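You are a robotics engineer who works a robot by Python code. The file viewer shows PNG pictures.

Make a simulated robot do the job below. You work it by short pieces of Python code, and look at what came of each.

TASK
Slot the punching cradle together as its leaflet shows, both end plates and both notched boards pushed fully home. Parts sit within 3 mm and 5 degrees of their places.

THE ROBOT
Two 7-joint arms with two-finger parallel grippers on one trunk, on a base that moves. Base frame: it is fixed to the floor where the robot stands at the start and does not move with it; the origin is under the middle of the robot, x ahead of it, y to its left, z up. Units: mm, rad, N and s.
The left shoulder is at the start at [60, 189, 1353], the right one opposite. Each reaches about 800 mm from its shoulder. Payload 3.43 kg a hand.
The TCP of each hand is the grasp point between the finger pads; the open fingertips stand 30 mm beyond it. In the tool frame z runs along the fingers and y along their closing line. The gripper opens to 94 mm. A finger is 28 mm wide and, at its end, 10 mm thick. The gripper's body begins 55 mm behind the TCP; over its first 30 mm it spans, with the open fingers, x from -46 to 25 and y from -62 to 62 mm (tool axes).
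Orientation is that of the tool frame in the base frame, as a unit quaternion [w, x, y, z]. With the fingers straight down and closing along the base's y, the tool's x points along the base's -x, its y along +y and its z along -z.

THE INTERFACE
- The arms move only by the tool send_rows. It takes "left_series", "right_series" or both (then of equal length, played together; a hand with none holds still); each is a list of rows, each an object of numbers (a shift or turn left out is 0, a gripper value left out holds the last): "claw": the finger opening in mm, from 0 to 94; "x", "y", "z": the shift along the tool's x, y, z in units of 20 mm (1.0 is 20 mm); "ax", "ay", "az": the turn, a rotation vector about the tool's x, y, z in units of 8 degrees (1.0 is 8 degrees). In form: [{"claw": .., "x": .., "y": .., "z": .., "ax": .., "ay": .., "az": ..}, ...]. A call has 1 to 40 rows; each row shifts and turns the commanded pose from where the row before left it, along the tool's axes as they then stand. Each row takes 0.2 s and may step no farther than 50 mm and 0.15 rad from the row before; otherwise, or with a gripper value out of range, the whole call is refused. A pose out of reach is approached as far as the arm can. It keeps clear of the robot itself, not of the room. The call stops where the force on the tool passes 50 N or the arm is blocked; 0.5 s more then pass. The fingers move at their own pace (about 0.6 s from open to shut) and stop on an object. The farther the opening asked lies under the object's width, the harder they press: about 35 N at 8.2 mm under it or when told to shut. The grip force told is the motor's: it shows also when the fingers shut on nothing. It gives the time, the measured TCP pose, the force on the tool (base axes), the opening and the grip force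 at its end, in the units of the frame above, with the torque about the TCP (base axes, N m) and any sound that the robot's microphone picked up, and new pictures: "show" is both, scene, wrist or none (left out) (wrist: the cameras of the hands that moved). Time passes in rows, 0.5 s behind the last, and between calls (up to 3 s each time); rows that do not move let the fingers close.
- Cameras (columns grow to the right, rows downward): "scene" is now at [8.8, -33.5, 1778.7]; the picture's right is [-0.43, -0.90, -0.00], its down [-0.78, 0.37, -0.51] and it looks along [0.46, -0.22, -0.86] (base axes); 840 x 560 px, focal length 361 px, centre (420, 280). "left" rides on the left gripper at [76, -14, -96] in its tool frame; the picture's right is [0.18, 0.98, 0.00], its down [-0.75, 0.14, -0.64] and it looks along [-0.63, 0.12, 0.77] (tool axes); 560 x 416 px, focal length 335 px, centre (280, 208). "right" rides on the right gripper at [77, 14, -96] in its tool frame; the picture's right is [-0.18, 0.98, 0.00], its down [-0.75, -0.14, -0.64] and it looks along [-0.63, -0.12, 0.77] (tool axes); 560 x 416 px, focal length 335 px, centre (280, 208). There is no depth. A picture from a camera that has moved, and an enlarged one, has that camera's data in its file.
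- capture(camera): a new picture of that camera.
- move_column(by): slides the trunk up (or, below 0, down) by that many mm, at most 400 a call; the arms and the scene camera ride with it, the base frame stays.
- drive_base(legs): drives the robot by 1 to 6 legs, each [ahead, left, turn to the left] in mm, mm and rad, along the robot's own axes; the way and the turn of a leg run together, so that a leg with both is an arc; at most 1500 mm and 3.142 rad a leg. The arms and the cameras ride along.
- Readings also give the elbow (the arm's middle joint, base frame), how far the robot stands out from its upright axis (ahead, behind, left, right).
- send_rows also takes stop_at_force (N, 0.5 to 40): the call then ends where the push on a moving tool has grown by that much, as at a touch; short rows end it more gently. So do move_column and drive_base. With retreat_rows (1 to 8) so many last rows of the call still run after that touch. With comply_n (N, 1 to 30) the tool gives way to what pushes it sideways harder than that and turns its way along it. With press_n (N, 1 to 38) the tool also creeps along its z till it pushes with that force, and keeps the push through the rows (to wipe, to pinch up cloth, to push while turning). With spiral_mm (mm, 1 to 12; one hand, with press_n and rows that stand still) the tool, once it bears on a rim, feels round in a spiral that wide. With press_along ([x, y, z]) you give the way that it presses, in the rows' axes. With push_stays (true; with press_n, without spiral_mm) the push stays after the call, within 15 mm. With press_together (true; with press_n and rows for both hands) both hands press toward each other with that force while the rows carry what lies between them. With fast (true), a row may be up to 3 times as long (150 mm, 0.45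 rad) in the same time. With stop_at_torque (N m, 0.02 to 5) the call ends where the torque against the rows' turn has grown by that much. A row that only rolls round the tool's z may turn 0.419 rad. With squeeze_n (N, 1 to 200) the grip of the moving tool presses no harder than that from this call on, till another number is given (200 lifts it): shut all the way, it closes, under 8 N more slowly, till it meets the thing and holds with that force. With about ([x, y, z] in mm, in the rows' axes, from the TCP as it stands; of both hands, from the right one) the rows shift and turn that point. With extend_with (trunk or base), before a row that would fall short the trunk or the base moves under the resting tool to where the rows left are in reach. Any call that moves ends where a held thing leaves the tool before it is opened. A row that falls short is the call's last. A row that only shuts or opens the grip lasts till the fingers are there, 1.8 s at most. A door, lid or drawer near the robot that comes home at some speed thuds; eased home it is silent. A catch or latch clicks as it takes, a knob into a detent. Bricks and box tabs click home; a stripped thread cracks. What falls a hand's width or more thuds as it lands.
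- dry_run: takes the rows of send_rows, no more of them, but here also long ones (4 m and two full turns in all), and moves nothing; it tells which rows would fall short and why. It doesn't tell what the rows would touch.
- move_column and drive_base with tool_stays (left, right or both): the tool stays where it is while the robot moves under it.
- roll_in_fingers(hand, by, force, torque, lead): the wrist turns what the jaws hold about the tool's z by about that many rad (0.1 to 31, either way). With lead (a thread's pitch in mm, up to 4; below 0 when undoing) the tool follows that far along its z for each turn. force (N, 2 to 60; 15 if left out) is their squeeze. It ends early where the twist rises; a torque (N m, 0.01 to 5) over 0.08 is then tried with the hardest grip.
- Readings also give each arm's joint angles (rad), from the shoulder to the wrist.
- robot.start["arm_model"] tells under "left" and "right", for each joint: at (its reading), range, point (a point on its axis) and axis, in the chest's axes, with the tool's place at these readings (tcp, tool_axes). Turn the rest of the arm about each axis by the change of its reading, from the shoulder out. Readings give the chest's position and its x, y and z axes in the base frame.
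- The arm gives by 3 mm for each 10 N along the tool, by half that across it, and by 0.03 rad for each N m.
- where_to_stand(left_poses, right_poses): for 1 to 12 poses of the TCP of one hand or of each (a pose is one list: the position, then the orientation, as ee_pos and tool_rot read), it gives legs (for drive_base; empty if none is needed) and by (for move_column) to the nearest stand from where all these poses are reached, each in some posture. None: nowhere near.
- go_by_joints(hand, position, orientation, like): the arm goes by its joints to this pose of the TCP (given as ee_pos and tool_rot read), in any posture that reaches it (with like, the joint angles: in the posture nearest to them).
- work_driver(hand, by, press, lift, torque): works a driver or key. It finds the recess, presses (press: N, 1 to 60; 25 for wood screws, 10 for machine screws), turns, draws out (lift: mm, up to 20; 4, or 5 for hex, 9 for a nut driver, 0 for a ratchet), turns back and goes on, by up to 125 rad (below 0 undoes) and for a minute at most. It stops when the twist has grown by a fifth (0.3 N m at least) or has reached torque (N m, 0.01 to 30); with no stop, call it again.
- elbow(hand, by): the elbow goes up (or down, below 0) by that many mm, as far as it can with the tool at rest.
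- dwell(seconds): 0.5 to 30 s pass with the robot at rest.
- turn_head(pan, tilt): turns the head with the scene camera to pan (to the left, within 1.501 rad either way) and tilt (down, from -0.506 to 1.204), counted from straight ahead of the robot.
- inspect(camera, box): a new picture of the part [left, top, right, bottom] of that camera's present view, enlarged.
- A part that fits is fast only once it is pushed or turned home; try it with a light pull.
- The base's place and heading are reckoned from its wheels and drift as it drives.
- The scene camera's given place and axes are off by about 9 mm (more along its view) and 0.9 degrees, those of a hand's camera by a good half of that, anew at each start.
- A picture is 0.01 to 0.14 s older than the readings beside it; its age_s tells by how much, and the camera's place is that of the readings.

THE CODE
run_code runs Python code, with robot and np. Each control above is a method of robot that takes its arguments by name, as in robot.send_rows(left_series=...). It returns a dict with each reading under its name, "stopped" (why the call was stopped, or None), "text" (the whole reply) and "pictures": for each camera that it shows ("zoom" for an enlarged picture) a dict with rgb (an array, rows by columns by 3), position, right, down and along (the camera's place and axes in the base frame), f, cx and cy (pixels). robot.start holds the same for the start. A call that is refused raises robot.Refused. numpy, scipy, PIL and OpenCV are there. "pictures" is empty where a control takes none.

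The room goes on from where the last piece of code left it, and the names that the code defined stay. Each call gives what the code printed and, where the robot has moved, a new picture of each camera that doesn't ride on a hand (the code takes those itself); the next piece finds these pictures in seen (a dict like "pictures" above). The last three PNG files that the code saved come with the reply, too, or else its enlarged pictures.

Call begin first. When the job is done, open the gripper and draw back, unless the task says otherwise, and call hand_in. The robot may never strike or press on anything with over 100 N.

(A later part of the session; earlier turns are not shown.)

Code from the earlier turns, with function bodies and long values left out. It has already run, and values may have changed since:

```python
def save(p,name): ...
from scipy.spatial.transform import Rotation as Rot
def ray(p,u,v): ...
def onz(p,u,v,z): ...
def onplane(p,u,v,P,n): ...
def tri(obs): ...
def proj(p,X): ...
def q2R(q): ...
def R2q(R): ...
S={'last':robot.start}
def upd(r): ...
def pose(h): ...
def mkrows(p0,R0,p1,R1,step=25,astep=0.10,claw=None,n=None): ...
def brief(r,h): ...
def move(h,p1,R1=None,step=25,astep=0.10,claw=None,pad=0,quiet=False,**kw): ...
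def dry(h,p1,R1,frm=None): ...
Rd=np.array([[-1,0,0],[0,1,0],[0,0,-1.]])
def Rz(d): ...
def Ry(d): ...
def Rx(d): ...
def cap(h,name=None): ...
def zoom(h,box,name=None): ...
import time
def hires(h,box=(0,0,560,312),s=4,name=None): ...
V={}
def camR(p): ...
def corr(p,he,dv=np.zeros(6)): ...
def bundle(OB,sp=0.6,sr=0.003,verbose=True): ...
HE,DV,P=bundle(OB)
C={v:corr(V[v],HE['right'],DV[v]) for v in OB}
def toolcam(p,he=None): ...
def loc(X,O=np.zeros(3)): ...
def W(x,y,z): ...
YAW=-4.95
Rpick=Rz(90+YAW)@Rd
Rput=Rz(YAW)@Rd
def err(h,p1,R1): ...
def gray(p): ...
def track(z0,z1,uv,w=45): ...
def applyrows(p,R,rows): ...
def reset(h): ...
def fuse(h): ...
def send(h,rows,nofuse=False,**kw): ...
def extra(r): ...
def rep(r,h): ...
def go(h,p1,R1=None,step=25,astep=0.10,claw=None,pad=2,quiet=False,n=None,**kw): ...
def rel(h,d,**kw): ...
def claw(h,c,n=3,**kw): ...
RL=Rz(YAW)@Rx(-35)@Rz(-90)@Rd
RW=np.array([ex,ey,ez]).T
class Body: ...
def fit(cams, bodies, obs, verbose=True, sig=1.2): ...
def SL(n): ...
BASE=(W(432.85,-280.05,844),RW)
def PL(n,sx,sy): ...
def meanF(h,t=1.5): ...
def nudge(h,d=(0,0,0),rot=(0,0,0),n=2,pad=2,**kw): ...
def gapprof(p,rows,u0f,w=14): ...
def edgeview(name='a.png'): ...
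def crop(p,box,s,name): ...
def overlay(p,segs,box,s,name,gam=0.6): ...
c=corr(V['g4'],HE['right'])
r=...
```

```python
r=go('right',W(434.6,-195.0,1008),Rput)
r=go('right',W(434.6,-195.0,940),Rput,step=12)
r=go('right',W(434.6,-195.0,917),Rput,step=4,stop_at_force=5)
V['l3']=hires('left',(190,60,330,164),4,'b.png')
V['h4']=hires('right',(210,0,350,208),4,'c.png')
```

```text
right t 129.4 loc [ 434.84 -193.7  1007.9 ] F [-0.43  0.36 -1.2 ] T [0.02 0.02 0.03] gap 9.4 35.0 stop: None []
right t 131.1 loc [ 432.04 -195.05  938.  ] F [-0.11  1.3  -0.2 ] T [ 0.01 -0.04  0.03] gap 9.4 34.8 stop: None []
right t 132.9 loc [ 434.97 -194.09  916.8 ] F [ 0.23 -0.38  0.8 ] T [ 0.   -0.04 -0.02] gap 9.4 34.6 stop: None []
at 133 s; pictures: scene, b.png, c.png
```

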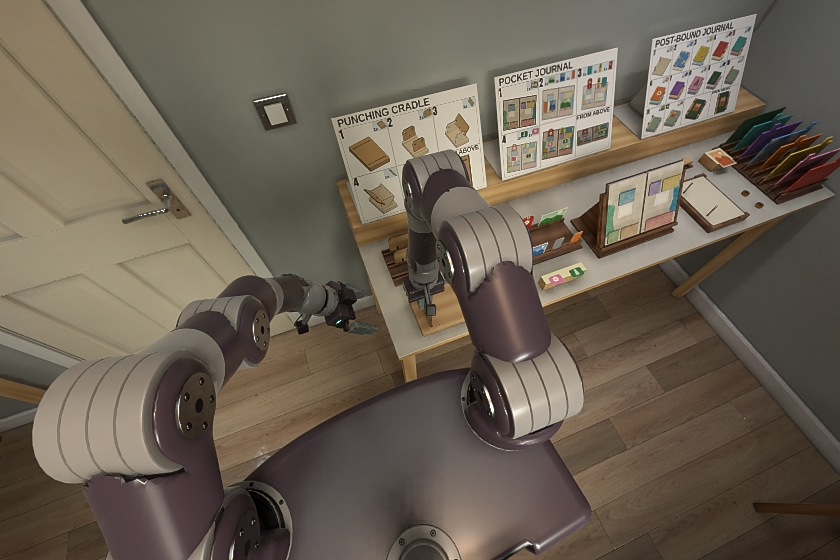

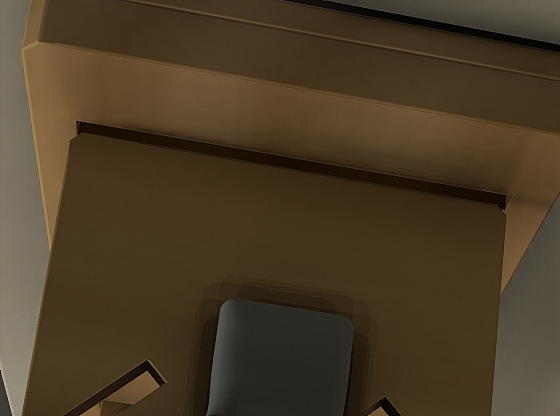

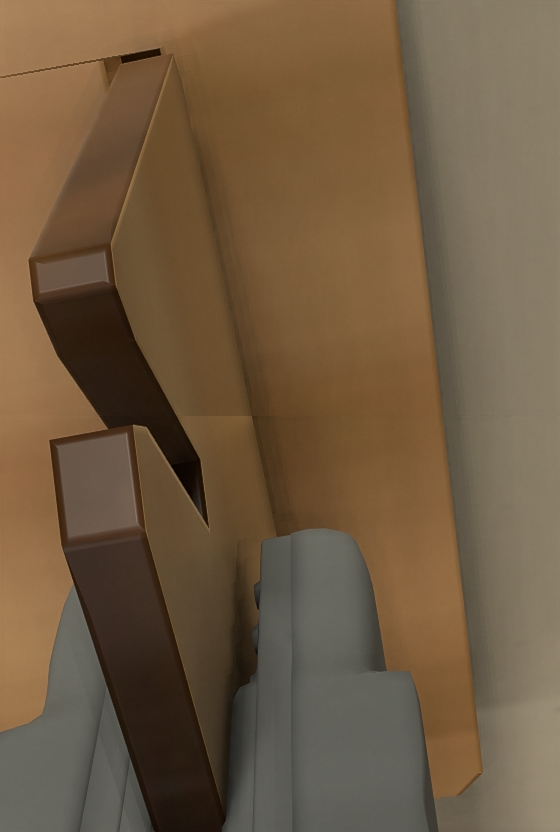

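```python
h,l=V['h4'],V['l3']
obs=[(h,'p',PL('c',-1,1),(173,54)),(h,'p',PL('c',-1,-1),(120,65)),(h,'p',PL('h',-1,1),(111,242)),(h,'p',PL('h',-1,-1),(29,259)),
(h,'p',PL('l',-1,1),(200,459)),(h,'p',PL('u',-1,1),(209,529)),(h,'p',PL('k',-1,1),(135,425)),(h,'p',PL('k',-1,-1),(50,440)),
(h,'p',(PL('b',-1,1),PL('b',1,1)),(276,533)),
(h,'base',SL('Lni'),(103,58)),(h,'base',SL('Lno'),(161,48)),(h,'base',(57.9,115.3,0),(482,772)),(h,'base',(62.1,111.1,0),(459,795)),(h,'base',((0,115.3,0),(9,115.3,0)),(397,2)),
(l,'base',SL('Lno'),(77,120)),(l,'base',SL('Lfo'),(507,195)),(l,'base',(-62.1,111.1,0),(23,48)),(l,'base',(-57.9,115.3,0),(39,42)),(l,'base',((0,115.3,0),(9,115.3,0)),(558,131)),
(l,'p',PL('c',-1,1),(70,141)),(l,'p',PL('b',-1,1),(83,133)),(l,'p',PL('b',1,1),(496,204)),(l,'p',PL('c',1,1),(506,215)),(l,'p',PL('l',-1,1),(148,359)),(l,'p',PL('u',-1,1),(167,383))]
o=fit({'h':([h],1,.25),'l':([l],1,.25)},{'base':Body(*BASE,0.01,0.01),'p':Body(W(432.85,-194.8,848),RW,10,5)},obs)
```

```text
cam h [ 0.59  0.47 -0.53] [0.02 0.04 0.01]
cam l [-0.    1.63  1.82] [ 0.08 -0.26  0.02]
base [ 432.85 -280.05  844.  ] rot [-0.  0.  0.] sd [0.01 0.01 0.01] [0.01 0.01 0.01]
p [ 432.03 -192.37  848.55] rot [-0.16 -0.18  0.17] sd [0.14 0.15 0.27] [0.24 0.17 0.16]
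rms 1.46 [('base', (507, 195), array([ 4.54, -0.98]))]
at 133 s; pictures: none, as the robot has not moved
```

```python
nudge('right',(0.6,-2.2,-2.5),(0,0,-0.15),n=4,pad=3)
z=edgeview('a.png')
zoom('left',(190,60,330,164),'b.png')
```

```text
(0.6, -2.2, -2.5) (0, 0, -0.15) right t 134.5 loc [ 433.1  -195.66  915.4 ] F [-0.03  0.3   0.1 ] T [-0.01 -0.   -0.02] gap 9.4 34.4 stop: None []
at 135 s; pictures: scene, a.png, b.png
```

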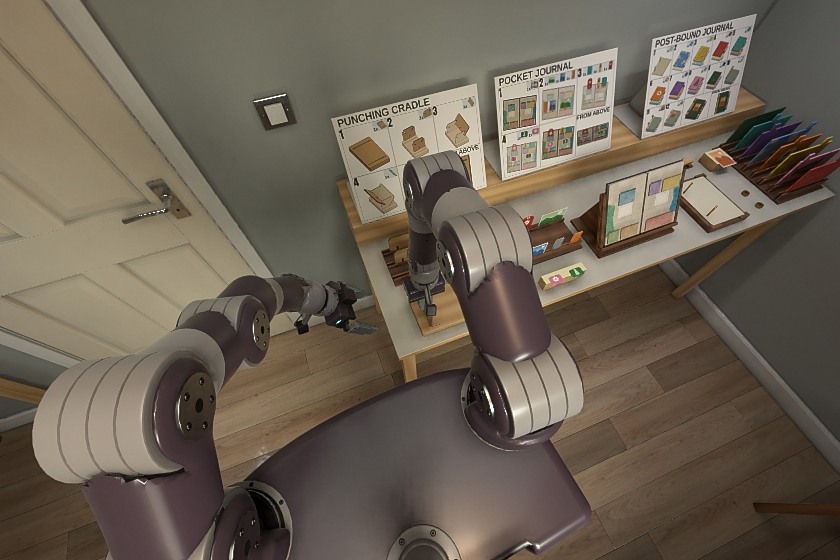

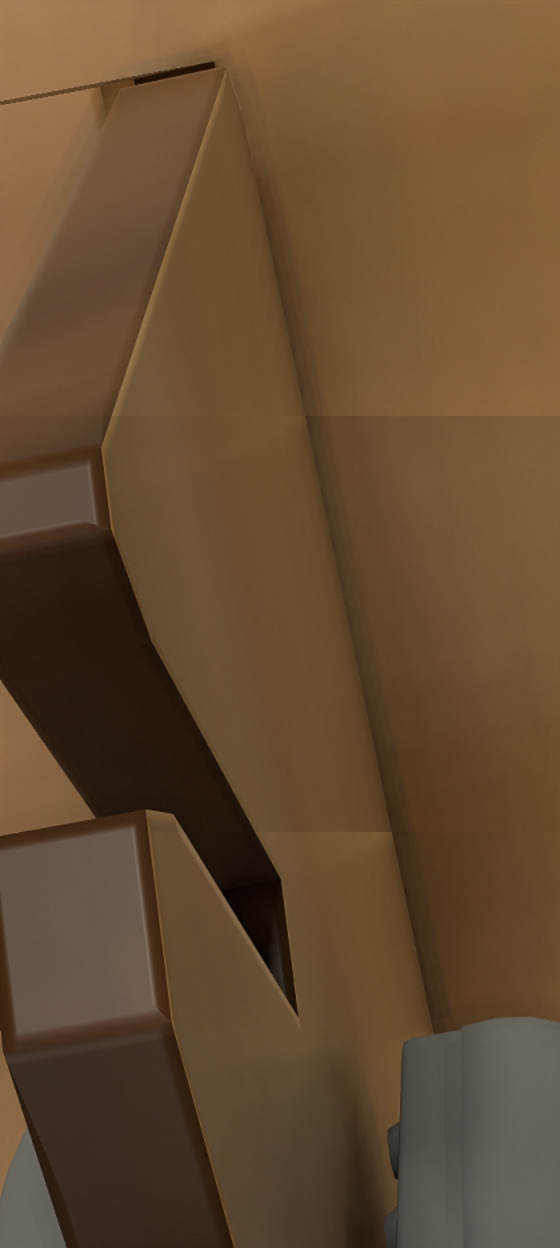

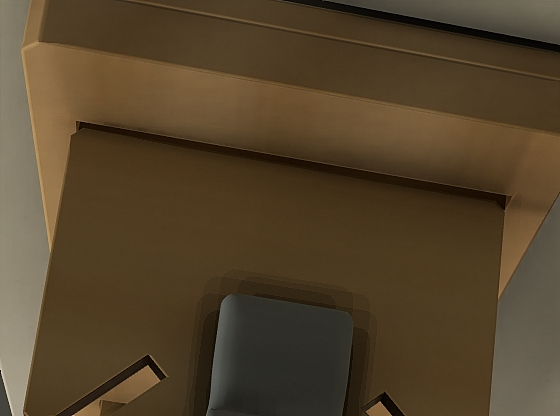

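```python
nudge('right',(0.6,-1.2,-0.7),(0,0,0),n=3,pad=3)
z=edgeview('a.png')
zoom('left',(190,60,330,164),'b.png')
```

```text
(0.6, -1.2, -0.7) (0, 0, 0) right t 135.8 loc [ 434.15 -197.37  914.6 ] F [-0.19 -0.12 -0.2 ] T [ 0.   -0.03 -0.01] gap 9.4 34.9 stop: None []
at 136 s; pictures: scene, a.png, b.png
```

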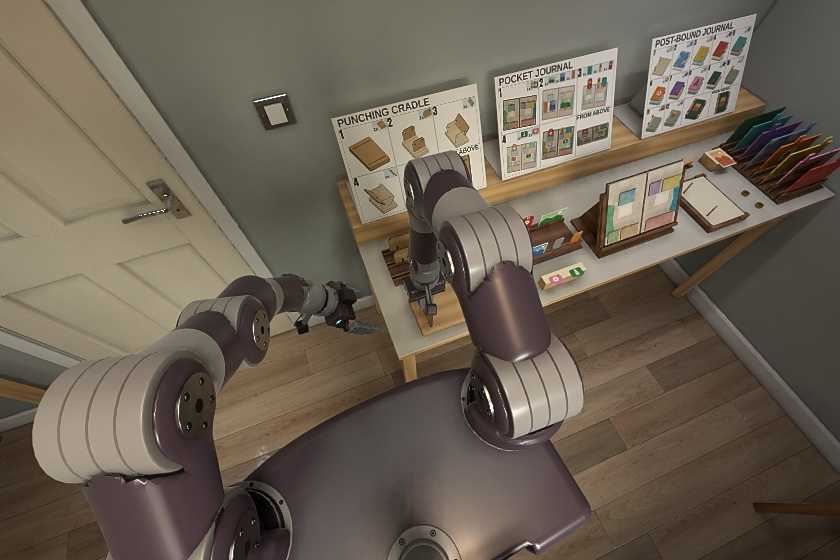

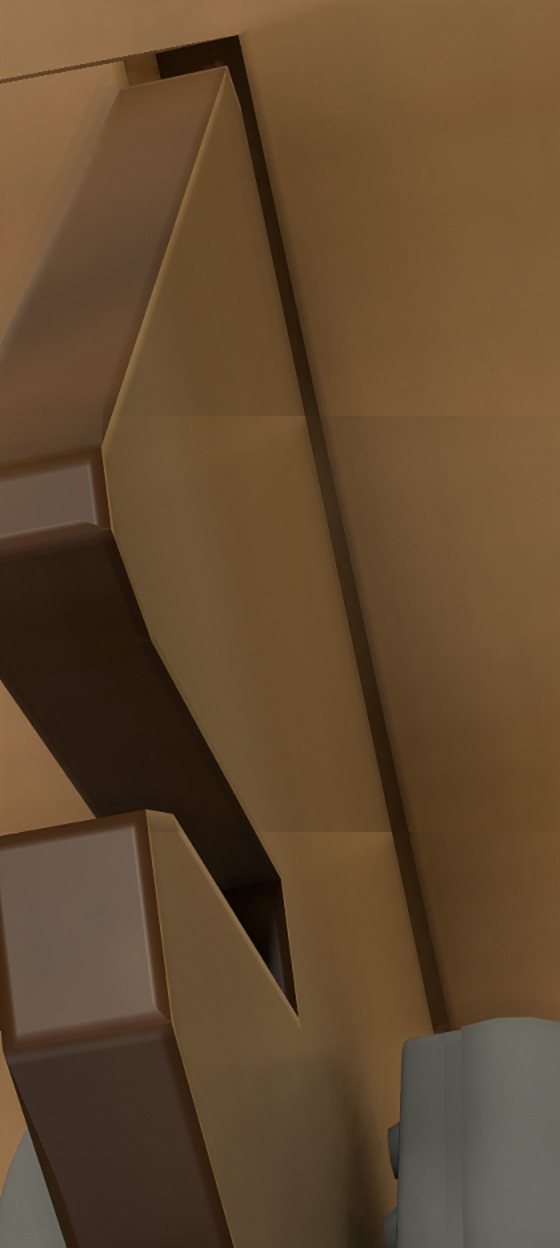

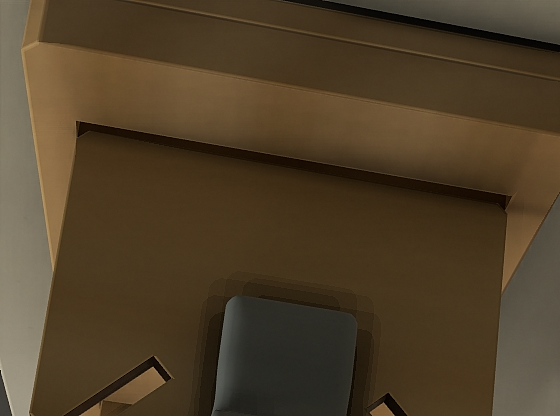

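```python
nudge('right',(-0.2,0.3,-1.5),(0,0,0.1),n=3,pad=2)
r=nudge('right',(0,0,-1.5),(0,0,0),n=3,pad=2)
z=edgeview('a.png')
zoom('left',(190,60,330,164),'b.png')
```

```text
(-0.2, 0.3, -1.5) (0, 0, 0.1) right t 136.9 loc [ 435.34 -197.17  914.  ] F [ 0.32 -0.27 -0.7 ] T [-0.    0.02  0.02] gap 9.4 34.8 stop: None []
(0, 0, -1.5) (0, 0, 0) right t 138.0 loc [ 433.65 -197.42  912.8 ] F [-0.46 -0.44  3.2 ] T [0.03 0.   0.  ] gap 9.4 35.1 stop: None []
at 138 s; pictures: scene, a.png, b.png
```

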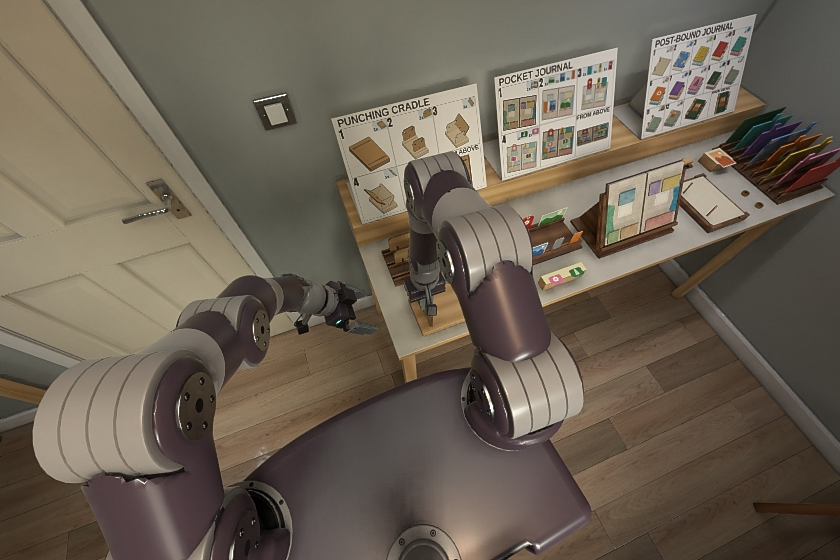

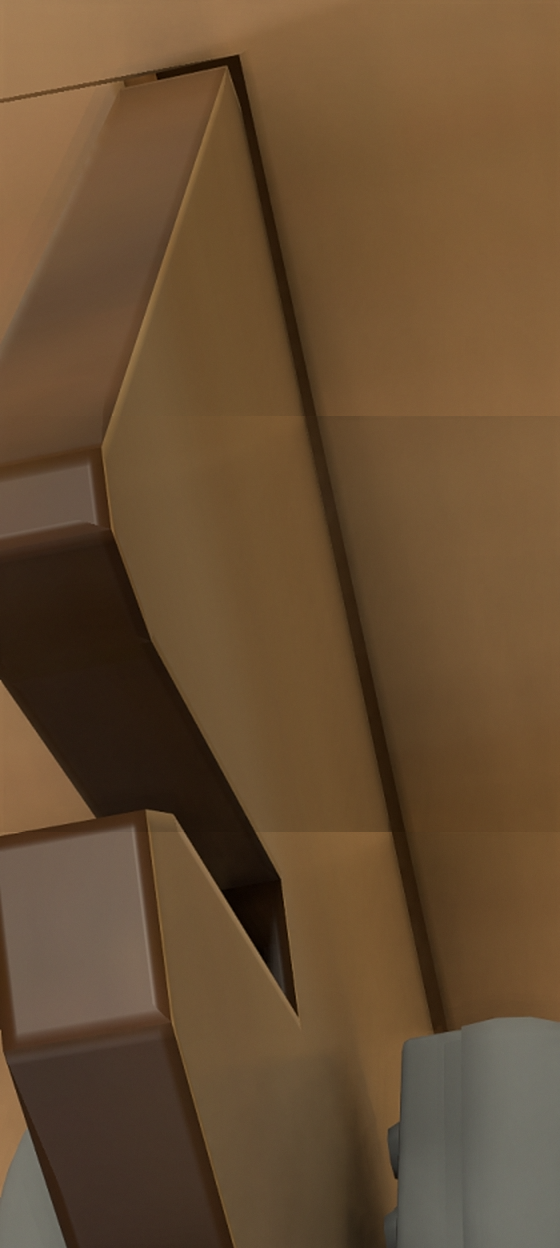

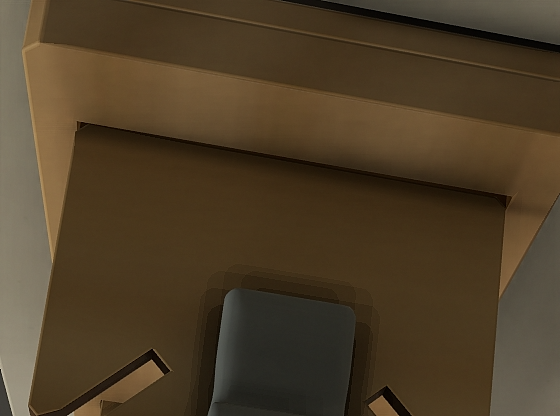

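```python
for i in range(3):
    r=nudge('right',(0.1,0.3,0),(0,0,0.03),n=2,pad=3)
    if r['right_force'][2]<1.2:break
z=edgeview('a.png')
```

```text
(0.1, 0.3, 0) (0, 0, 0.03) right t 139.1 loc [ 433.91 -196.89  912.8 ] F [-1.98 -0.27  3.1 ] T [-0.05 -0.   -0.07] gap 9.4 35.7 stop: None []
(0.1, 0.3, 0) (0, 0, 0.03) right t 140.2 loc [ 434.29 -195.56  912.3 ] F [-0.33 -0.83  2.5 ] T [-0.06 -0.04  0.  ] gap 9.4 35.0 stop: None []
(0.1, 0.3, 0) (0, 0, 0.03) right t 141.3 loc [ 434.29 -195.56  912.3 ] F [-1.34  0.39  3.4 ] T [-0.06 -0.02 -0.01] gap 9.4 35.3 stop: None []
at 141 s; pictures: scene, a.png
```

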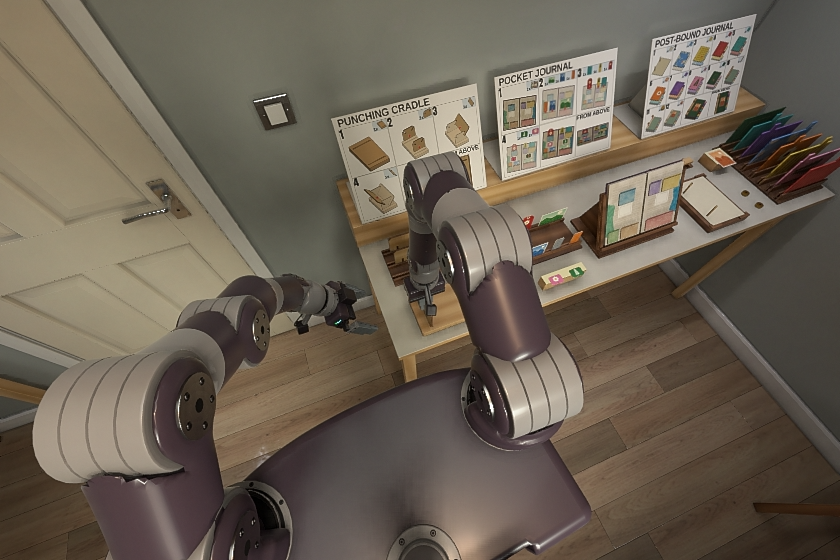

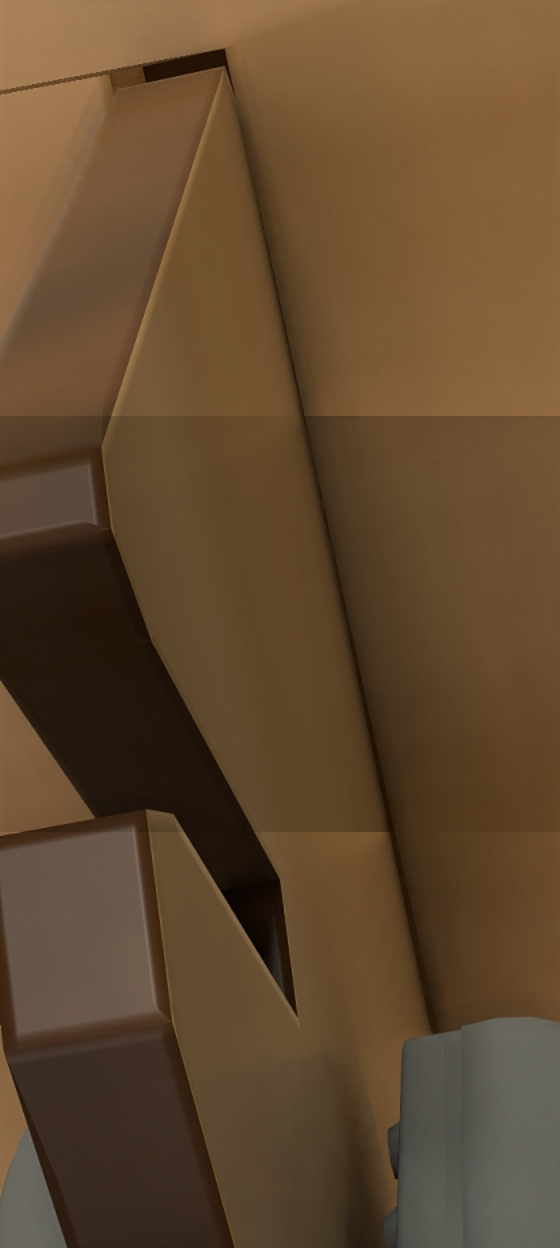

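```python
for i in range(2):
    r=nudge('right',(-0.15,0,0),(0,0,0.25),n=2,pad=3)
    if r['right_force'][2]<1.2:break
z=edgeview('a.png')
```

```text
(-0.15, 0, 0) (0, 0, 0.25) right t 142.4 loc [ 435.21 -196.88  912.1 ] F [-0.42  0.16 -0.6 ] T [-0.01 -0.01 -0.01] gap 9.4 35.0 stop: None []
at 142 s; pictures: scene, a.png
```

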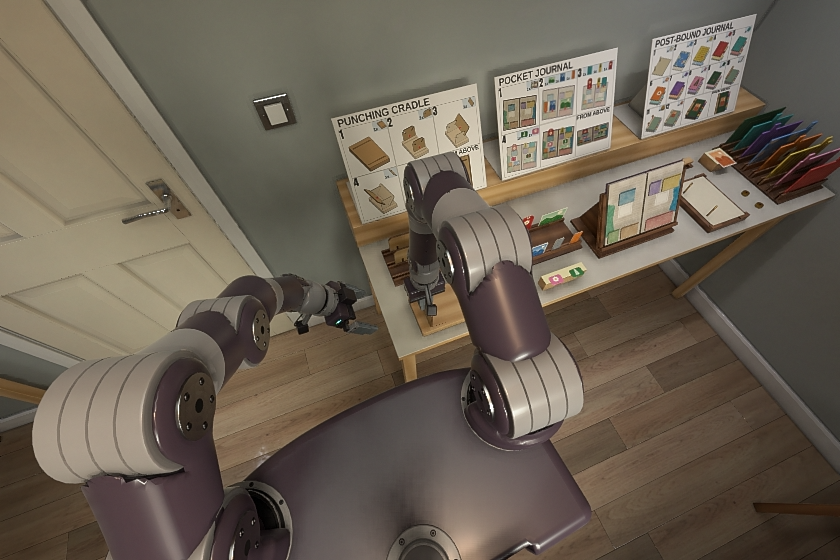

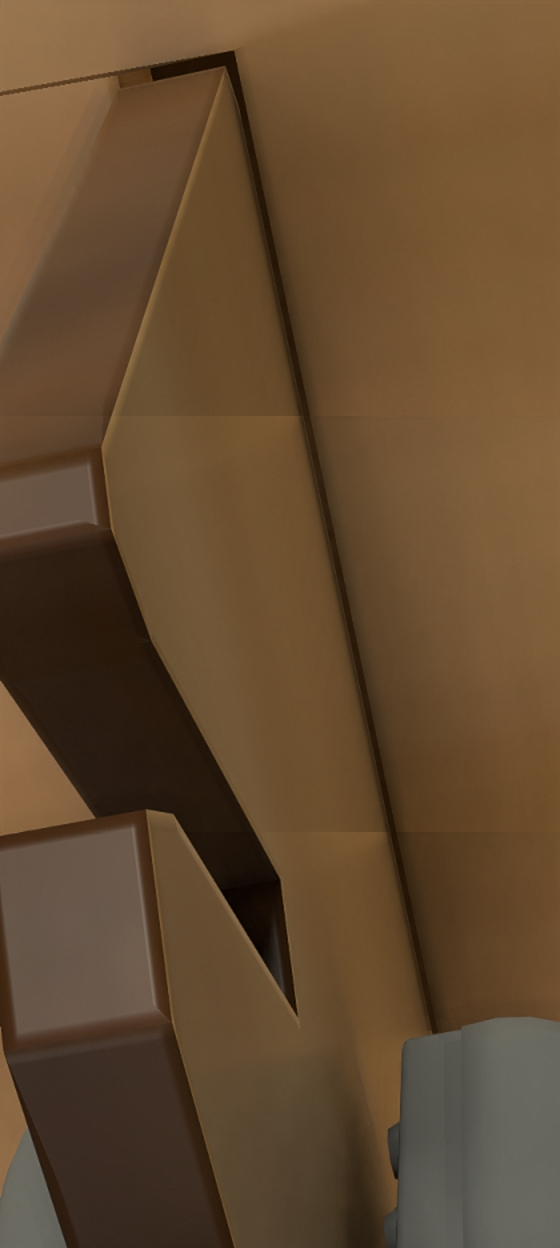

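```python
for i in range(14):
    r=nudge('right',(0,0,-2),n=2,pad=2)
    if r['right_force'][2]>18 or np.hypot(*r['right_force'][:2])>6: break
zoom('left',(190,60,330,164),'b.png')
```

```text
(0, 0, -2) (0, 0, 0) right t 143.3 loc [ 434.57 -197.54  909.9 ] F [-0.36  0.67 -0.3 ] T [0.01 0.   0.  ] gap 9.4 35.3 stop: None []
(0, 0, -2) (0, 0, 0) right t 144.5 loc [ 435.01 -195.69  907.2 ] F [-0.59 -0.15  0.3 ] T [ 0.04 -0.01  0.01] gap 9.4 34.3 stop: None []
(0, 0, -2) (0, 0, 0) right t 145.4 loc [ 435.15 -196.18  906.5 ] F [-0.53  0.36  0.5 ] T [-0.03  0.05  0.01] gap 9.4 35.1 stop: None []
(0, 0, -2) (0, 0, 0) right t 146.3 loc [ 434.49 -196.64  903.2 ] F [-0.12 -0.91  0.  ] T [0.02 0.05 0.03] gap 9.4 35.2 stop: None []
(0, 0, -2) (0, 0, 0) right t 147.2 loc [ 435.66 -196.24  900.7 ] F [0.48 0.24 0.2 ] T [0.02 0.02 0.01] gap 9.4 35.0 stop: None []
(0, 0, -2) (0, 0, 0) right t 148.1 loc [ 436.06 -196.31  899.2 ] F [ 0.21 -0.08  0.5 ] T [ 0.   -0.02  0.01] gap 9.4 34.5 stop: None []
(0, 0, -2) (0, 0, 0) right t 149.0 loc [ 435.38 -196.57  899.4 ] F [-0.46  0.66  5.5 ] T [-0.01  0.02  0.01] gap 9.4 35.3 stop: None []
(0, 0, -2) (0, 0, 0) right t 149.9 loc [ 435.38 -196.47  899.4 ] F [ 0.62 -0.25  7.3 ] T [-0.04  0.07  0.02] gap 9.4 35.1 stop: None []
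(0, 0, -2) (0, 0, 0) right t 150.8 loc [ 435.36 -196.27  899.4 ] F [-0.65 -0.66 14.1 ] T [-0.08  0.11  0.02] gap 9.4 35.5 stop: None []
(0, 0, -2) (0, 0, 0) right t 151.7 loc [ 435.55 -196.15  899.3 ] F [-2.31 -1.1  21.2 ] T [-0.06  0.09 -0.02] gap 9.4 35.4 stop: None []
at 152 s; pictures: scene, b.png
```

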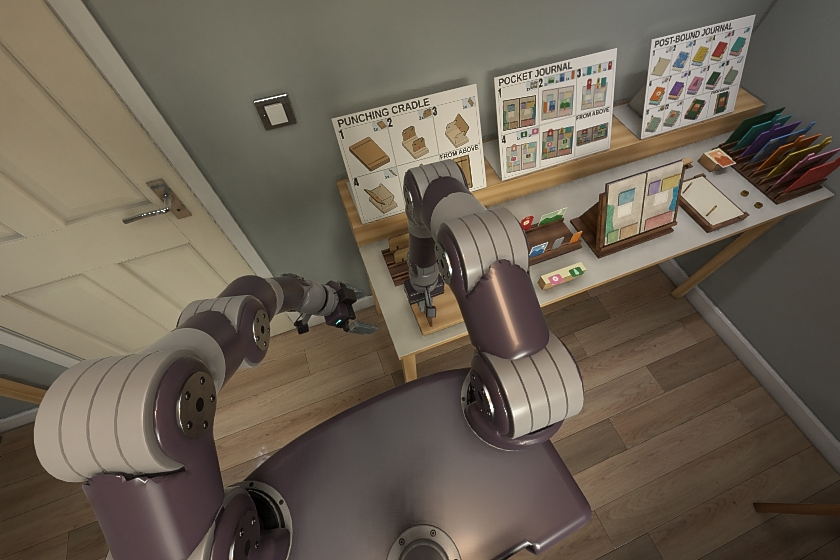

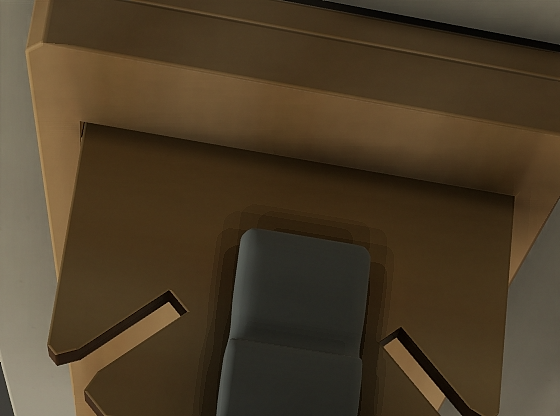

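```python
r=nudge('right',(0,0,7.5),n=4,pad=2)
r=claw('right',30,3)
reset('right')
r=rel('right',[0,0,100],step=12)
def Rboard(tilt,yaw=90): return Rz(YAW)@Ry(tilt)@Rz(yaw)@Rd
APEX=W(432.85,-280.05,860.7)
def U(s): return W(s*0.7071,0,0.7071)
def drypath(h,poses):
    p,R=pose(h);rows=[]
    for p1,R1 in poses:
        rows+=mkrows(p,R,np.array(p1),R1,120,0.4);p,R=np.array(p1),R1
    r=robot.dry_run(**{h+'_series':rows});print(len(rows),r['text'])
for yaw in (90,-90):
  for s in(-1,1):
    print('yaw',yaw,'side',s)
    drypath('right',[(W(623.5,-279.8,1000),Rboard(0,yaw)),(W(623.5,-279.8,889),Rboard(0,yaw)),(W(623.5,-279.8,1010),Rboard(0,yaw)),(APEX+U(s)*160,Rboard(45*s,yaw)),(APEX+U(s)*60,Rboard(45*s,yaw))])
drypath('right',[(W(673.5,-279.8,1000),Rboard(0,90)),(W(673.5,-279.8,889),Rboard(0,90))])
```

```text
(0, 0, 7.5) (0, 0, 0) right t 153.0 loc [ 435.56 -196.25  899.5 ] F [ 0.26 -0.68  0.4 ] T [ 0.01 -0.03  0.01] gap 9.4 35.3 stop: None []
right t 154.2 loc [ 435.58 -196.45  899.6 ] F [ 0.99  0.19 -0.1 ] T [ 0.01  0.01 -0.02] gap 30.2 0.2 stop: None []
right t 156.6 loc [ 433.5  -197.93  997.5 ] F [-0.83  0.33 -1.  ] T [-0.05  0.01 -0.01] gap 30.2 0.1 stop: None []
yaw 90 side -1
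11 right hand would fall short: row 5, 6, 9, 10, 11 (row 5: joint 6 at its end (1 is at the shoulder); short by 69.0 mm and 0.0 rad; another posture of the arm reaches the last pose; with extend_with the robot looks for a place from which the rows are in reach)
yaw 90 side 1
10 right hand would fall short: row 5, 6, 8, 9, 10 (row 5: joint 6 at its end (1 is at the shoulder); short by 69.0 mm and 0.0 rad; no clear posture reaches the last pose from here; it does with the base 200.0 mm ahead and 0.0 to the left; it does with the tool turned by [-0.052, -0.524, 0.0] rad about the base axes; with extend_with the robot looks for a place from which the rows are in reach)
yaw -90 side -1
11 right hand would fall short: row 5, 6, 9, 10 (row 5: joint 6 at its end (1 is at the shoulder); short by 69.0 mm and 0.0 rad; another posture of the arm reaches the last pose; with extend_with the robot looks for a place from which the rows are in reach)
yaw -90 side 1
10 right hand would fall short: row 5, 6, 8, 9, 10 (row 5: joint 6 at its end (1 is at the shoulder); short by 69.0 mm and 0.0 rad; no clear posture reaches the last pose from here; it does with the base 200.0 mm ahead and 0.0 to the left; it does with the tool turned by [-0.052, -0.524, 0.0] rad about the base axes; with extend_with the robot looks for a place from which the rows are in reach)
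5 right hand would fall short: row 4, 5 (row 4: joint 6 at its end (1 is at the shoulder); short by 44.0 mm and 0.244 rad; no clear posture reaches the last pose from here; it does with the base 100.0 mm ahead and 0.0 to the left and the trunk moved by -150.0; with extend_with the robot looks for a place from which the rows are in reach)
at 157 s; pictures: scene
```

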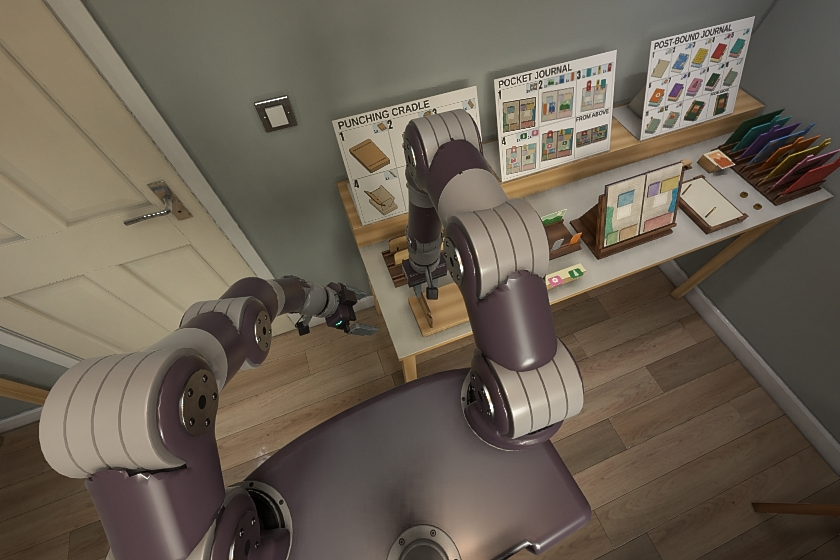

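```python
AM=robot.start['arm_model']
def rodr(a,t):
    K=np.array([[0,-a[2],a[1]],[a[2],0,-a[0]],[-a[1],a[0],0]]);return np.eye(3)+np.sin(t)*K+(1-np.cos(t))*K@K
def fk(h,q):
    m=AM[h];R=np.eye(3);t=np.zeros(3);pts=[];axs=[]
    for i in range(7):
        a=np.array(m['axis'][i]);a=a/np.linalg.norm(a);c=np.array(m['point'][i])
        pts.append(R@c+t);axs.append(R@a)
        Ri=rodr(a,q[i]-m['at'][i]);t=t+R@(c-Ri@c);R=R@Ri
    return R@np.array(m['tcp'])+t,R@np.array(m['tool_axes']).T,np.array(pts),np.array(axs)
r=S['last'];p,R,_,_=fk('right',r['right_joint angles']);print(p+r['chest position'],r['right_ee_pos'],R,pose('right')[1])
def ik(h,p,R,q0,iters=80):
    lim=np.array(AM[h]['range']);q=np.array(q0,float);mid=lim.mean(1)
    for it in range(iters):
        pp,RR,pts,axs=fk(h,q)
        e=np.r_[(p-pp)/300,Rot.from_matrix(R@RR.T).as_rotvec()]
        J=np.r_[np.cross(axs,pp-pts).T/300,axs.T]
        mar=np.minimum(q-lim[:,0],lim[:,1]-q);g=np.sign(mid-q)*np.exp(-mar/0.15)*0.15
        Ji=J.T@np.linalg.inv(J@J.T+1e-3*np.eye(6))
        dq=Ji@e+(np.eye(7)-Ji@J)@g*(it<iters-12)
        dq*=min(1,0.3/np.abs(dq).max());q=np.clip(q+dq,lim[:,0],lim[:,1])
    mar=np.minimum(q-lim[:,0],lim[:,1]-q)
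    return q,np.linalg.norm(e),mar.min()
def best(h,p,R,chest,head=0):
    Rh=Rz(head);p=Rh.T@(p-np.array(chest));R=Rh.T@R;out=[]
    for q5,q6 in[(0,0.3),(2.4,-1),(-2.4,-1)]:
        b=None
        for q7 in(-1.7,1.7):
            q,e,m=ik(h,p,R,[0.2*(1 if h=='right' else -1),1,0.3,1.2,q5,q6,q7],50)
            if e<0.004 and (b is None or m>b[1]): b=(q,m)
        if b: out.append(b)
    return out
t=time.time()
for name,p,R in [('pick1',W(623.5,-279.8,889),Rboard(0)),('pick2',W(673.5,-279.8,889),Rboard(0)),('near65',APEX+U(-1)*65,Rboard(-45)),('near150',APEX+U(-1)*150,Rboard(-45)),('far65',APEX+U(1)*65,Rboard(45)),('far150',APEX+U(1)*150,Rboard(45))]:
    for ch in[(0,0,1353),(0,0,1200),(80,0,1200),(80,0,1100)]:
        print(name,ch,[(q,round(m,2)) for q,m in best('right',p,R,ch)])
print(time.time()-t)
print(robot.where_to_stand(right_poses=[list(p)+R2q(R) for p,R in[(W(673.5,-279.8,889),Rboard(0)),(APEX+U(1)*65,Rboard(45)),(APEX+U(1)*150,Rboard(45))]])['text'])
```

```text
[ 416.83 -232.08 1001.82] [414.8, -234.6, 997.5] [[-1.    0.08  0.  ]
 [ 0.08  1.   -0.  ]
 [-0.   -0.   -1.  ]] [[-1.    0.08  0.  ]
 [ 0.08  1.   -0.  ]
 [-0.   -0.   -1.  ]]
pick1 (0, 0, 1353) []
pick1 (0, 0, 1200) [(array([ 0.26,  1.41, -0.06,  0.85,  0.  ,  0.94, -1.75]), np.float64(0.02))]
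pick1 (80, 0, 1200) [(array([ 0.31,  1.03,  0.25,  1.25,  0.  ,  0.61, -1.79]), np.float64(0.35))]
pick1 (80, 0, 1100) [(array([ 0.31,  0.83,  0.16,  1.39,  0.  ,  0.76, -1.79]), np.float64(0.2))]
pick2 (0, 0, 1353) []
pick2 (0, 0, 1200) []
pick2 (80, 0, 1200) [(array([ 0.29,  1.24,  0.08,  1.03,  0.  ,  0.8 , -1.77]), np.float64(0.16))]
pick2 (80, 0, 1100) [(array([ 0.29,  1.06, -0.01,  1.17,  0.  ,  0.93, -1.77]), np.float64(0.03))]
near65 (0, 0, 1353) [(array([ 0.62,  1.03,  1.13,  1.31, -0.42, -1.08, -1.76]), np.float64(0.53)), (array([ 0.62,  1.04,  1.12,  1.32, -0.42, -1.08, -1.76]), np.float64(0.54)), (array([ 0.62,  1.1 ,  0.99,  1.42, -0.41, -1.12, -1.78]), np.float64(0.66))]
near65 (0, 0, 1200) [(array([ 0.62,  0.37,  1.14,  1.84, -0.45, -0.97, -1.7 ]), np.float64(0.52)), (array([ 0.62,  0.39,  1.12,  1.86, -0.44, -0.99, -1.71]), np.float64(0.54)), (array([ 0.62,  0.48,  1.  ,  1.93, -0.43, -1.03, -1.73]), np.float64(0.63))]
near65 (80, 0, 1200) [(array([ 0.96,  0.38,  1.2 ,  1.99, -0.66, -1.09, -1.93]), np.float64(0.46)), (array([ 0.96,  0.38,  1.2 ,  1.99, -0.66, -1.09, -1.93]), np.float64(0.45)), (array([ 0.96,  0.46,  1.11,  2.04, -0.64, -1.13, -1.97]), np.float64(0.52))]
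near65 (80, 0, 1100) [(array([ 0.96, -0.02,  0.97,  2.35, -0.77, -0.89, -1.73]), np.float64(0.21)), (array([ 0.96, -0.02,  0.96,  2.36, -0.77, -0.89, -1.73]), np.float64(0.21)), (array([ 0.96, -0.04,  0.99,  2.34, -0.78, -0.88, -1.72]), np.float64(0.22))]
near150 (0, 0, 1353) [(array([ 0.83,  0.81,  1.19,  1.64, -0.54, -1.19, -1.93]), np.float64(0.46)), (array([ 0.83,  0.8 ,  1.2 ,  1.63, -0.54, -1.19, -1.92]), np.float64(0.46)), (array([ 0.83,  0.87,  1.11,  1.7 , -0.53, -1.22, -1.95]), np.float64(0.55))]
near150 (0, 0, 1200) [(array([ 0.83,  0.11,  1.1 ,  2.18, -0.61, -0.98, -1.77]), np.float64(0.39)), (array([ 0.83,  0.12,  1.09,  2.19, -0.61, -0.98, -1.78]), np.float64(0.38)), (array([ 0.83,  0.05,  1.15,  2.15, -0.63, -0.95, -1.75]), np.float64(0.37))]
near150 (80, 0, 1200) [(array([ 1.4 ,  0.09,  1.16,  2.27, -1.01, -0.94, -2.03]), np.float64(0.3)), (array([ 1.4 ,  0.1 ,  1.15,  2.27, -1.01, -0.94, -2.03]), np.float64(0.29)), (array([ 1.4 ,  0.04,  1.2 ,  2.25, -1.03, -0.92, -1.99]), np.float64(0.32))]
near150 (80, 0, 1100) []
far65 (0, 0, 1353) []
far65 (0, 0, 1200) []
far65 (80, 0, 1200) []
far65 (80, 0, 1100) []
far150 (0, 0, 1353) []
far150 (0, 0, 1200) []
far150 (80, 0, 1200) []
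far150 (80, 0, 1100) []
5.226490259170532
legs: [[150.0, 75.0, 0.0], [0.0, 0.0, 0.262]]
by: -200.0
at 157 s; pictures: scene
```

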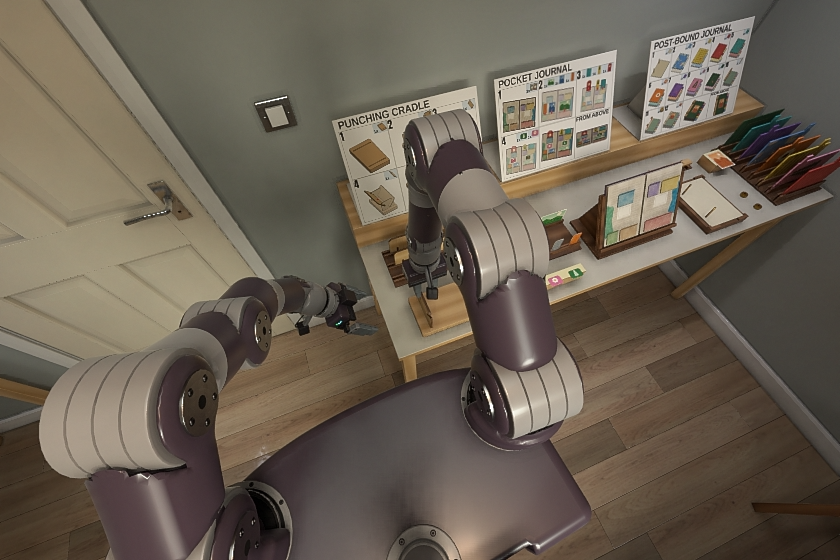

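```python
r=go('left',W(300,100,1100),Rz(-45)@Rd)
r=upd(robot.turn_head(pan=0.3,tilt=1.0));s1=r['pictures']['scene'];save(s1,'a.png')
r=upd(robot.turn_head(pan=1.2,tilt=0.9));s2=r['pictures']['scene'];save(s2,'b.png')
r=upd(robot.turn_head(pan=-0.2,tilt=1.2));s3=r['pictures']['scene']
print(r['text'])
```

```text
left t 159.5 loc [ 300.14   99.47 1099.9 ] F [ 0.22 -0.18 -0.3 ] T [-0.02 -0.01 -0.01] gap 93.9 0.1 stop: None []
clock: 164.5
left_ee_pos: [307.9, 73.1, 1099.8]
left_tool_rot: [0.0, 0.383, 0.924, -0.002]
left_force: [-0.2, -1.0, -0.3]
left_ft_torque: [0.0, 0.02, -0.02]
left_finger_gap: 93.9
left_gripper_force: 0.1
left_joint angles: [-0.436, 0.59, 0.312, 2.232, 0.37, 0.007, -0.719]
left_elbow: [272.3, 90.1, 1579.1]
right_ee_pos: [414.8, -234.6, 997.3]
right_tool_rot: [0.001, 0.042, 0.999, -0.001]
right_force: [0.4, 0.0, 0.2]
right_ft_torque: [0.01, 0.04, -0.01]
right_finger_gap: 30.2
right_gripper_force: 0.1
right_joint angles: [0.122, 0.899, 0.473, 1.639, -0.019, 0.129, -0.021]
right_elbow: [344.0, -226.2, 1468.4]
trunk travel left (down, up): [-945.0, 45.0]
robot x, y, heading: [0.5, -1.1, -0.0]
stands out: [463.0, 230.0, 275.0, 283.0]
chest position: [2.9, -1.8, 1372.9]
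chest axes: [[1.0, 0.0, -0.0018], [0.0, 1.0, 0.0006], [0.0018, -0.0006, 1.0]]
head pan, tilt: [-0.201, 1.201]
at 165 s; pictures: scene, a.png, b.png
```

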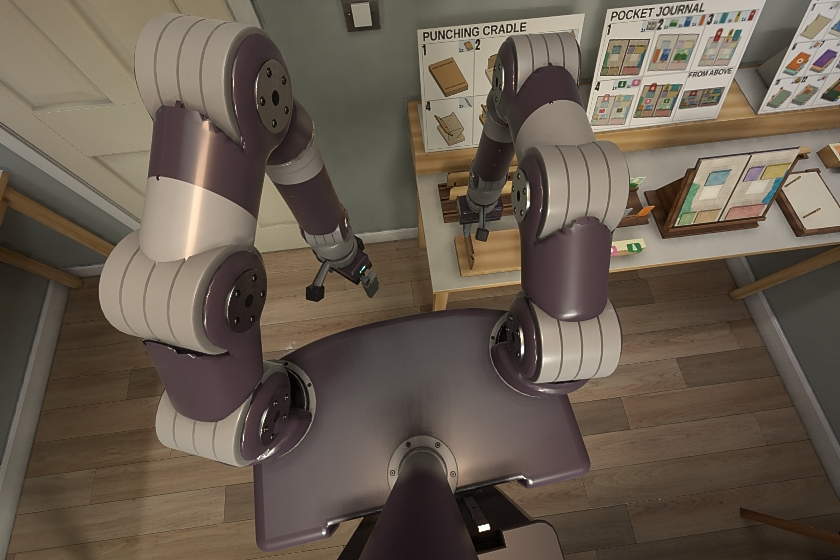

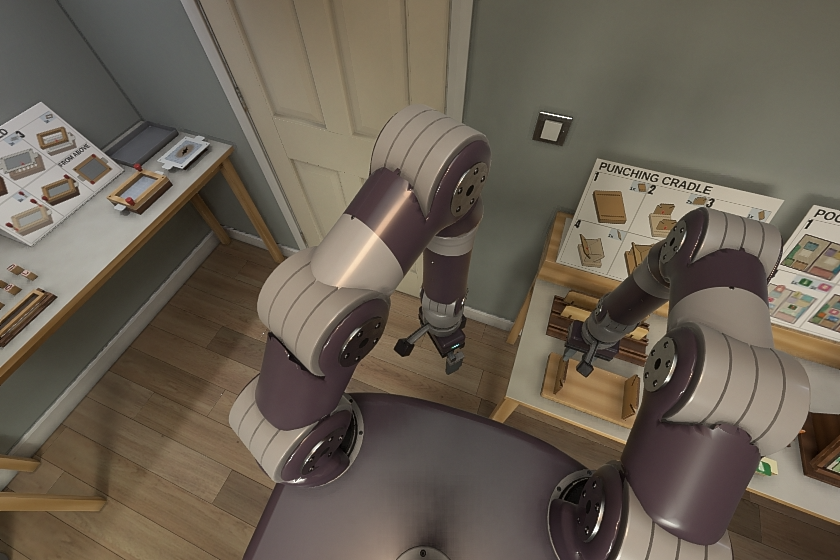

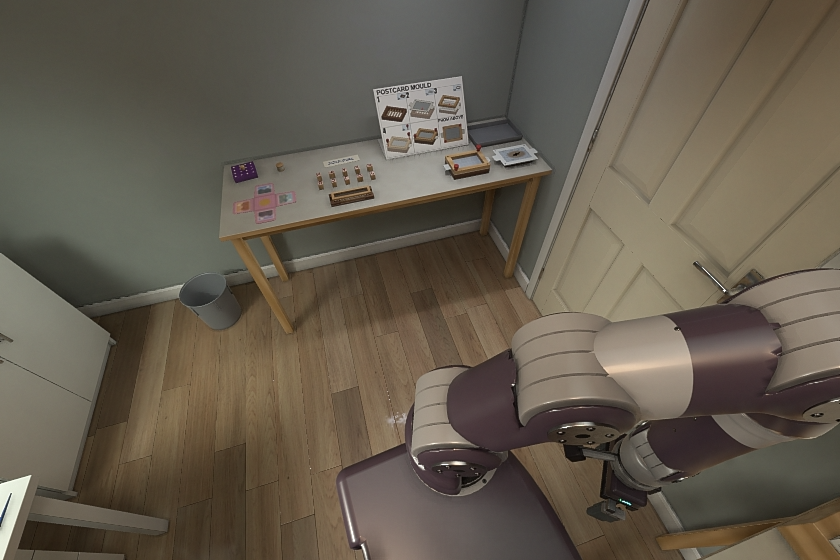

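```python
print('skirting',onz(s3,360,243,0),onz(s3,415,238,0),onz(s1,470,318,0),onz(s1,508,331,0),onz(s2,530,298,0),onz(s2,490,235,0))
print('other table legs',onz(s2,510,277,0),onz(s2,290,333,0))
print('table corner',onz(s3,433,290,824),onz(s1,506,397,824),'shelf', onz(s3,408,102,900),onz(s1,556,213,900))
print('door handle',onplane(s2,697,264,[850,0,0],[1,0,0]),onplane(robot.start['pictures']['scene'],272,108,[900,0,0],[1,0,0]))
print('robot base in r3',[onz(C['r3'],*uv,z) for uv,z in[((1540,200),250),((1700,120),250),((2170,160),250),((1510,680),250),((1900,660),250)]])
print('robot base in r3',[onz(C['r3'],*uv,z) for uv,z in[((1540,200),300),((1700,120),300),((2170,160),300),((1510,680),300),((1900,660),300)]])
cap('left','a.png')
```

```text
skirting [959.28 130.98   0.  ] [ 929.04 -172.98    0.  ] [959.88  23.8    0.  ] [ 943.76 -191.02    0.  ] [1068.55 1038.74    0.  ] [1099.53 1615.91    0.  ]
other table legs [1037.95 1228.8    -0.  ] [-346.03 1325.06    0.  ]
table corner [ 329.72 -117.07  824.  ] [ 327.79 -121.05  824.  ] shelf [ 954.52 -166.85  900.  ] [ 957.58 -166.12  900.  ]
door handle [ 850.    385.19 1111.79] [ 900.    -54.33 1230.02]
robot base in r3 [array([ 172.82, -201.17,  250.  ]), array([  80.43, -229.08,  250.  ]), array([-199.24, -154.87,  250.  ]), array([190.72, 153.32, 250.  ]), array([-105.41,  189.18,  250.  ])]
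robot base in r3 [array([ 184.59, -216.92,  300.  ]), array([  97.45, -243.24,  300.  ]), array([-166.31, -173.25,  300.  ]), array([201.47, 117.42, 300.  ]), array([-77.82, 151.24, 300.  ])]
at 165 s; pictures: a.png
```

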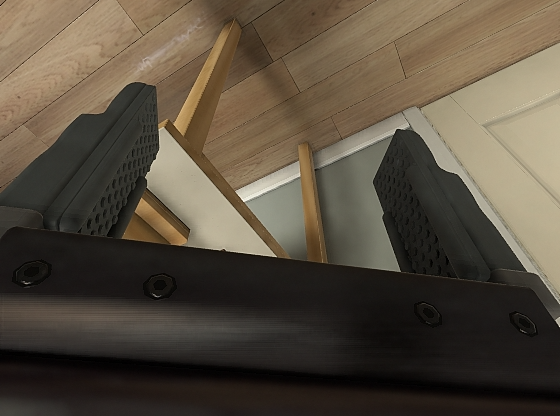

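```python
HEAD=-90+YAW
def chk(h,p,R,ch):
    Rh=Rz(HEAD);pp=Rh.T@(p-ch);RR=Rh.T@R
    q,e,m=ik(h,pp,RR,[0,0.8,0.4,1.5,0,0.2,0],70)
    return f'{q} e={e:.3f} m={m:.2f}'
for cy,cz in[(220,1353),(220,1250),(260,1300)]:
    ch=W(432.85,cy,cz);print('stand',cy,cz)
    for h,name,p,R in [('right','pick1',W(623.5,-279.8,889),Rboard(0,-90)),('right','near60',APEX+U(-1)*60,Rboard(-45,-90)),('right','near160',APEX+U(-1)*160,Rboard(-45,-90)),('left','pick2',W(673.5,-279.8,889),Rboard(0,-90)),('left','far60',APEX+U(1)*60,Rboard(45,-90)),('left','far160',APEX+U(1)*160,Rboard(45,-90))]:
        print(' ',h,name,chk(h,p,R,ch))
```

```text
stand 220 1353
  right pick1 [-0.71  2.13 -0.29  0.16  0.    0.96  0.71] e=0.152 m=0.00
  right near60 [-0.    1.54  0.3   0.89  1.19  0.87 -1.02] e=0.000 m=0.09
  right near160 [ 0.16  1.33  0.24  1.18  1.08  0.91 -1.08] e=0.000 m=0.05
  left pick2 [ 0.11  1.37  0.32  1.06 -0.    0.39 -0.11] e=0.000 m=0.57
  left far60 [-0.01  1.54  0.31  0.89  1.2   0.86 -1.02] e=0.000 m=0.10
  left far160 [ 0.15  1.33  0.25  1.18  1.09  0.91 -1.08] e=0.000 m=0.05
stand 220 1250
  right pick1 [-0.71  1.92 -0.26  0.22  0.    0.96  0.71] e=0.220 m=0.00
  right near60 [-0.    1.15  0.42  1.18  1.2   0.86 -1.03] e=0.000 m=0.10
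  right near160 [ 0.16  1.05  0.19  1.45  1.05  0.94 -1.02] e=0.000 m=0.02
  left pick2 [ 0.11  1.04  0.34  1.32 -0.    0.43 -0.11] e=0.000 m=0.53
  left far60 [-0.01  1.14  0.42  1.18  1.2   0.86 -1.03] e=0.000 m=0.10
  left far160 [ 0.15  1.05  0.2   1.45  1.05  0.94 -1.01] e=0.000 m=0.02
stand 260 1300
  right pick1 [-0.67  2.01 -0.28  0.2   0.    0.96  0.67] e=0.219 m=0.00
  right near60 [-0.    1.52  0.13  0.97  1.1   0.92 -0.88] e=0.000 m=0.04
  right near160 [ 0.15  1.35  0.03  1.22  1.    0.96 -0.91] e=0.032 m=0.00
  left pick2 [ 0.1   1.32  0.23  1.04 -0.    0.55 -0.1 ] e=0.000 m=0.41
  left far60 [-0.01  1.51  0.13  0.96  1.1   0.91 -0.87] e=0.000 m=0.05
  left far160 [ 0.14  1.34  0.04  1.22  1.    0.96 -0.91] e=0.027 m=0.00
at 165 s; pictures: none, as the robot has not moved
```

```python
for ch in[(50,0,1300),(50,0,1250),(50,0,1200),(60,-40,1250)]:
    for name,p,R in [('pick1',W(623.5,-279.8,889),Rboard(0)),('lift',W(623.5,-279.8,990),Rboard(0)),('near60',APEX+U(-1)*60,Rboard(-45)),('near170',APEX+U(-1)*170,Rboard(-45))]:
        q,e,m=ik('right',p-np.array(ch),R,[0.3,1,0.3,1.2,0,0.3,-1.7],70);print(ch,name,q,round(e,3),round(m,2))
```

```text
(50, 0, 1300) pick1 [ 0.29  1.44  0.14  0.9   0.    0.66 -1.77] 0.0 0.3
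(50, 0, 1300) lift [ 0.29  1.15  0.15  1.14  0.    0.71 -1.77] 0.0 0.25
(50, 0, 1300) near60 [ 0.79  0.86  1.15  1.59 -0.52 -1.17 -1.89] 0.0 0.51
(50, 0, 1300) near170 [ 1.26  0.57  1.2   1.97 -0.81 -1.12 -2.18] 0.0 0.46
(50, 0, 1250) pick1 [ 0.29  1.28  0.16  1.03  0.    0.67 -1.77] 0.0 0.29
(50, 0, 1250) lift [ 0.29  1.04  0.11  1.22  0.    0.77 -1.77] 0.0 0.19
(50, 0, 1250) near60 [ 0.79  0.64  1.16  1.77 -0.53 -1.14 -1.87] 0.0 0.5
(50, 0, 1250) near170 [ 1.26  0.29  1.19  2.14 -0.85 -1.05 -2.09] 0.0 0.43
(50, 0, 1200) pick1 [ 0.29  1.15  0.15  1.14  0.    0.71 -1.77] 0.0 0.25
(50, 0, 1200) lift [ 0.29  0.96  0.04  1.28  0.    0.85 -1.77] 0.0 0.11
(50, 0, 1200) near60 [ 0.79  0.41  1.16  1.94 -0.55 -1.08 -1.83] 0.0 0.5
(50, 0, 1200) near170 [ 1.26  0.06  1.09  2.33 -0.92 -0.96 -1.95] 0.0 0.24
(60, -40, 1250) pick1 [ 0.22  1.19  0.23  1.12  0.    0.6  -1.7 ] 0.0 0.36
(60, -40, 1250) lift [ 0.22  0.96  0.18  1.3   0.    0.71 -1.7 ] 0.0 0.25
(60, -40, 1250) near60 [ 0.62  0.69  1.18  1.85 -0.38 -1.3  -1.86] 0.0 0.48
(60, -40, 1250) near170 [ 1.22  0.36  1.25  2.21 -0.76 -1.2  -2.22] 0.0 0.36
at 165 s; pictures: none, as the robot has not moved
```

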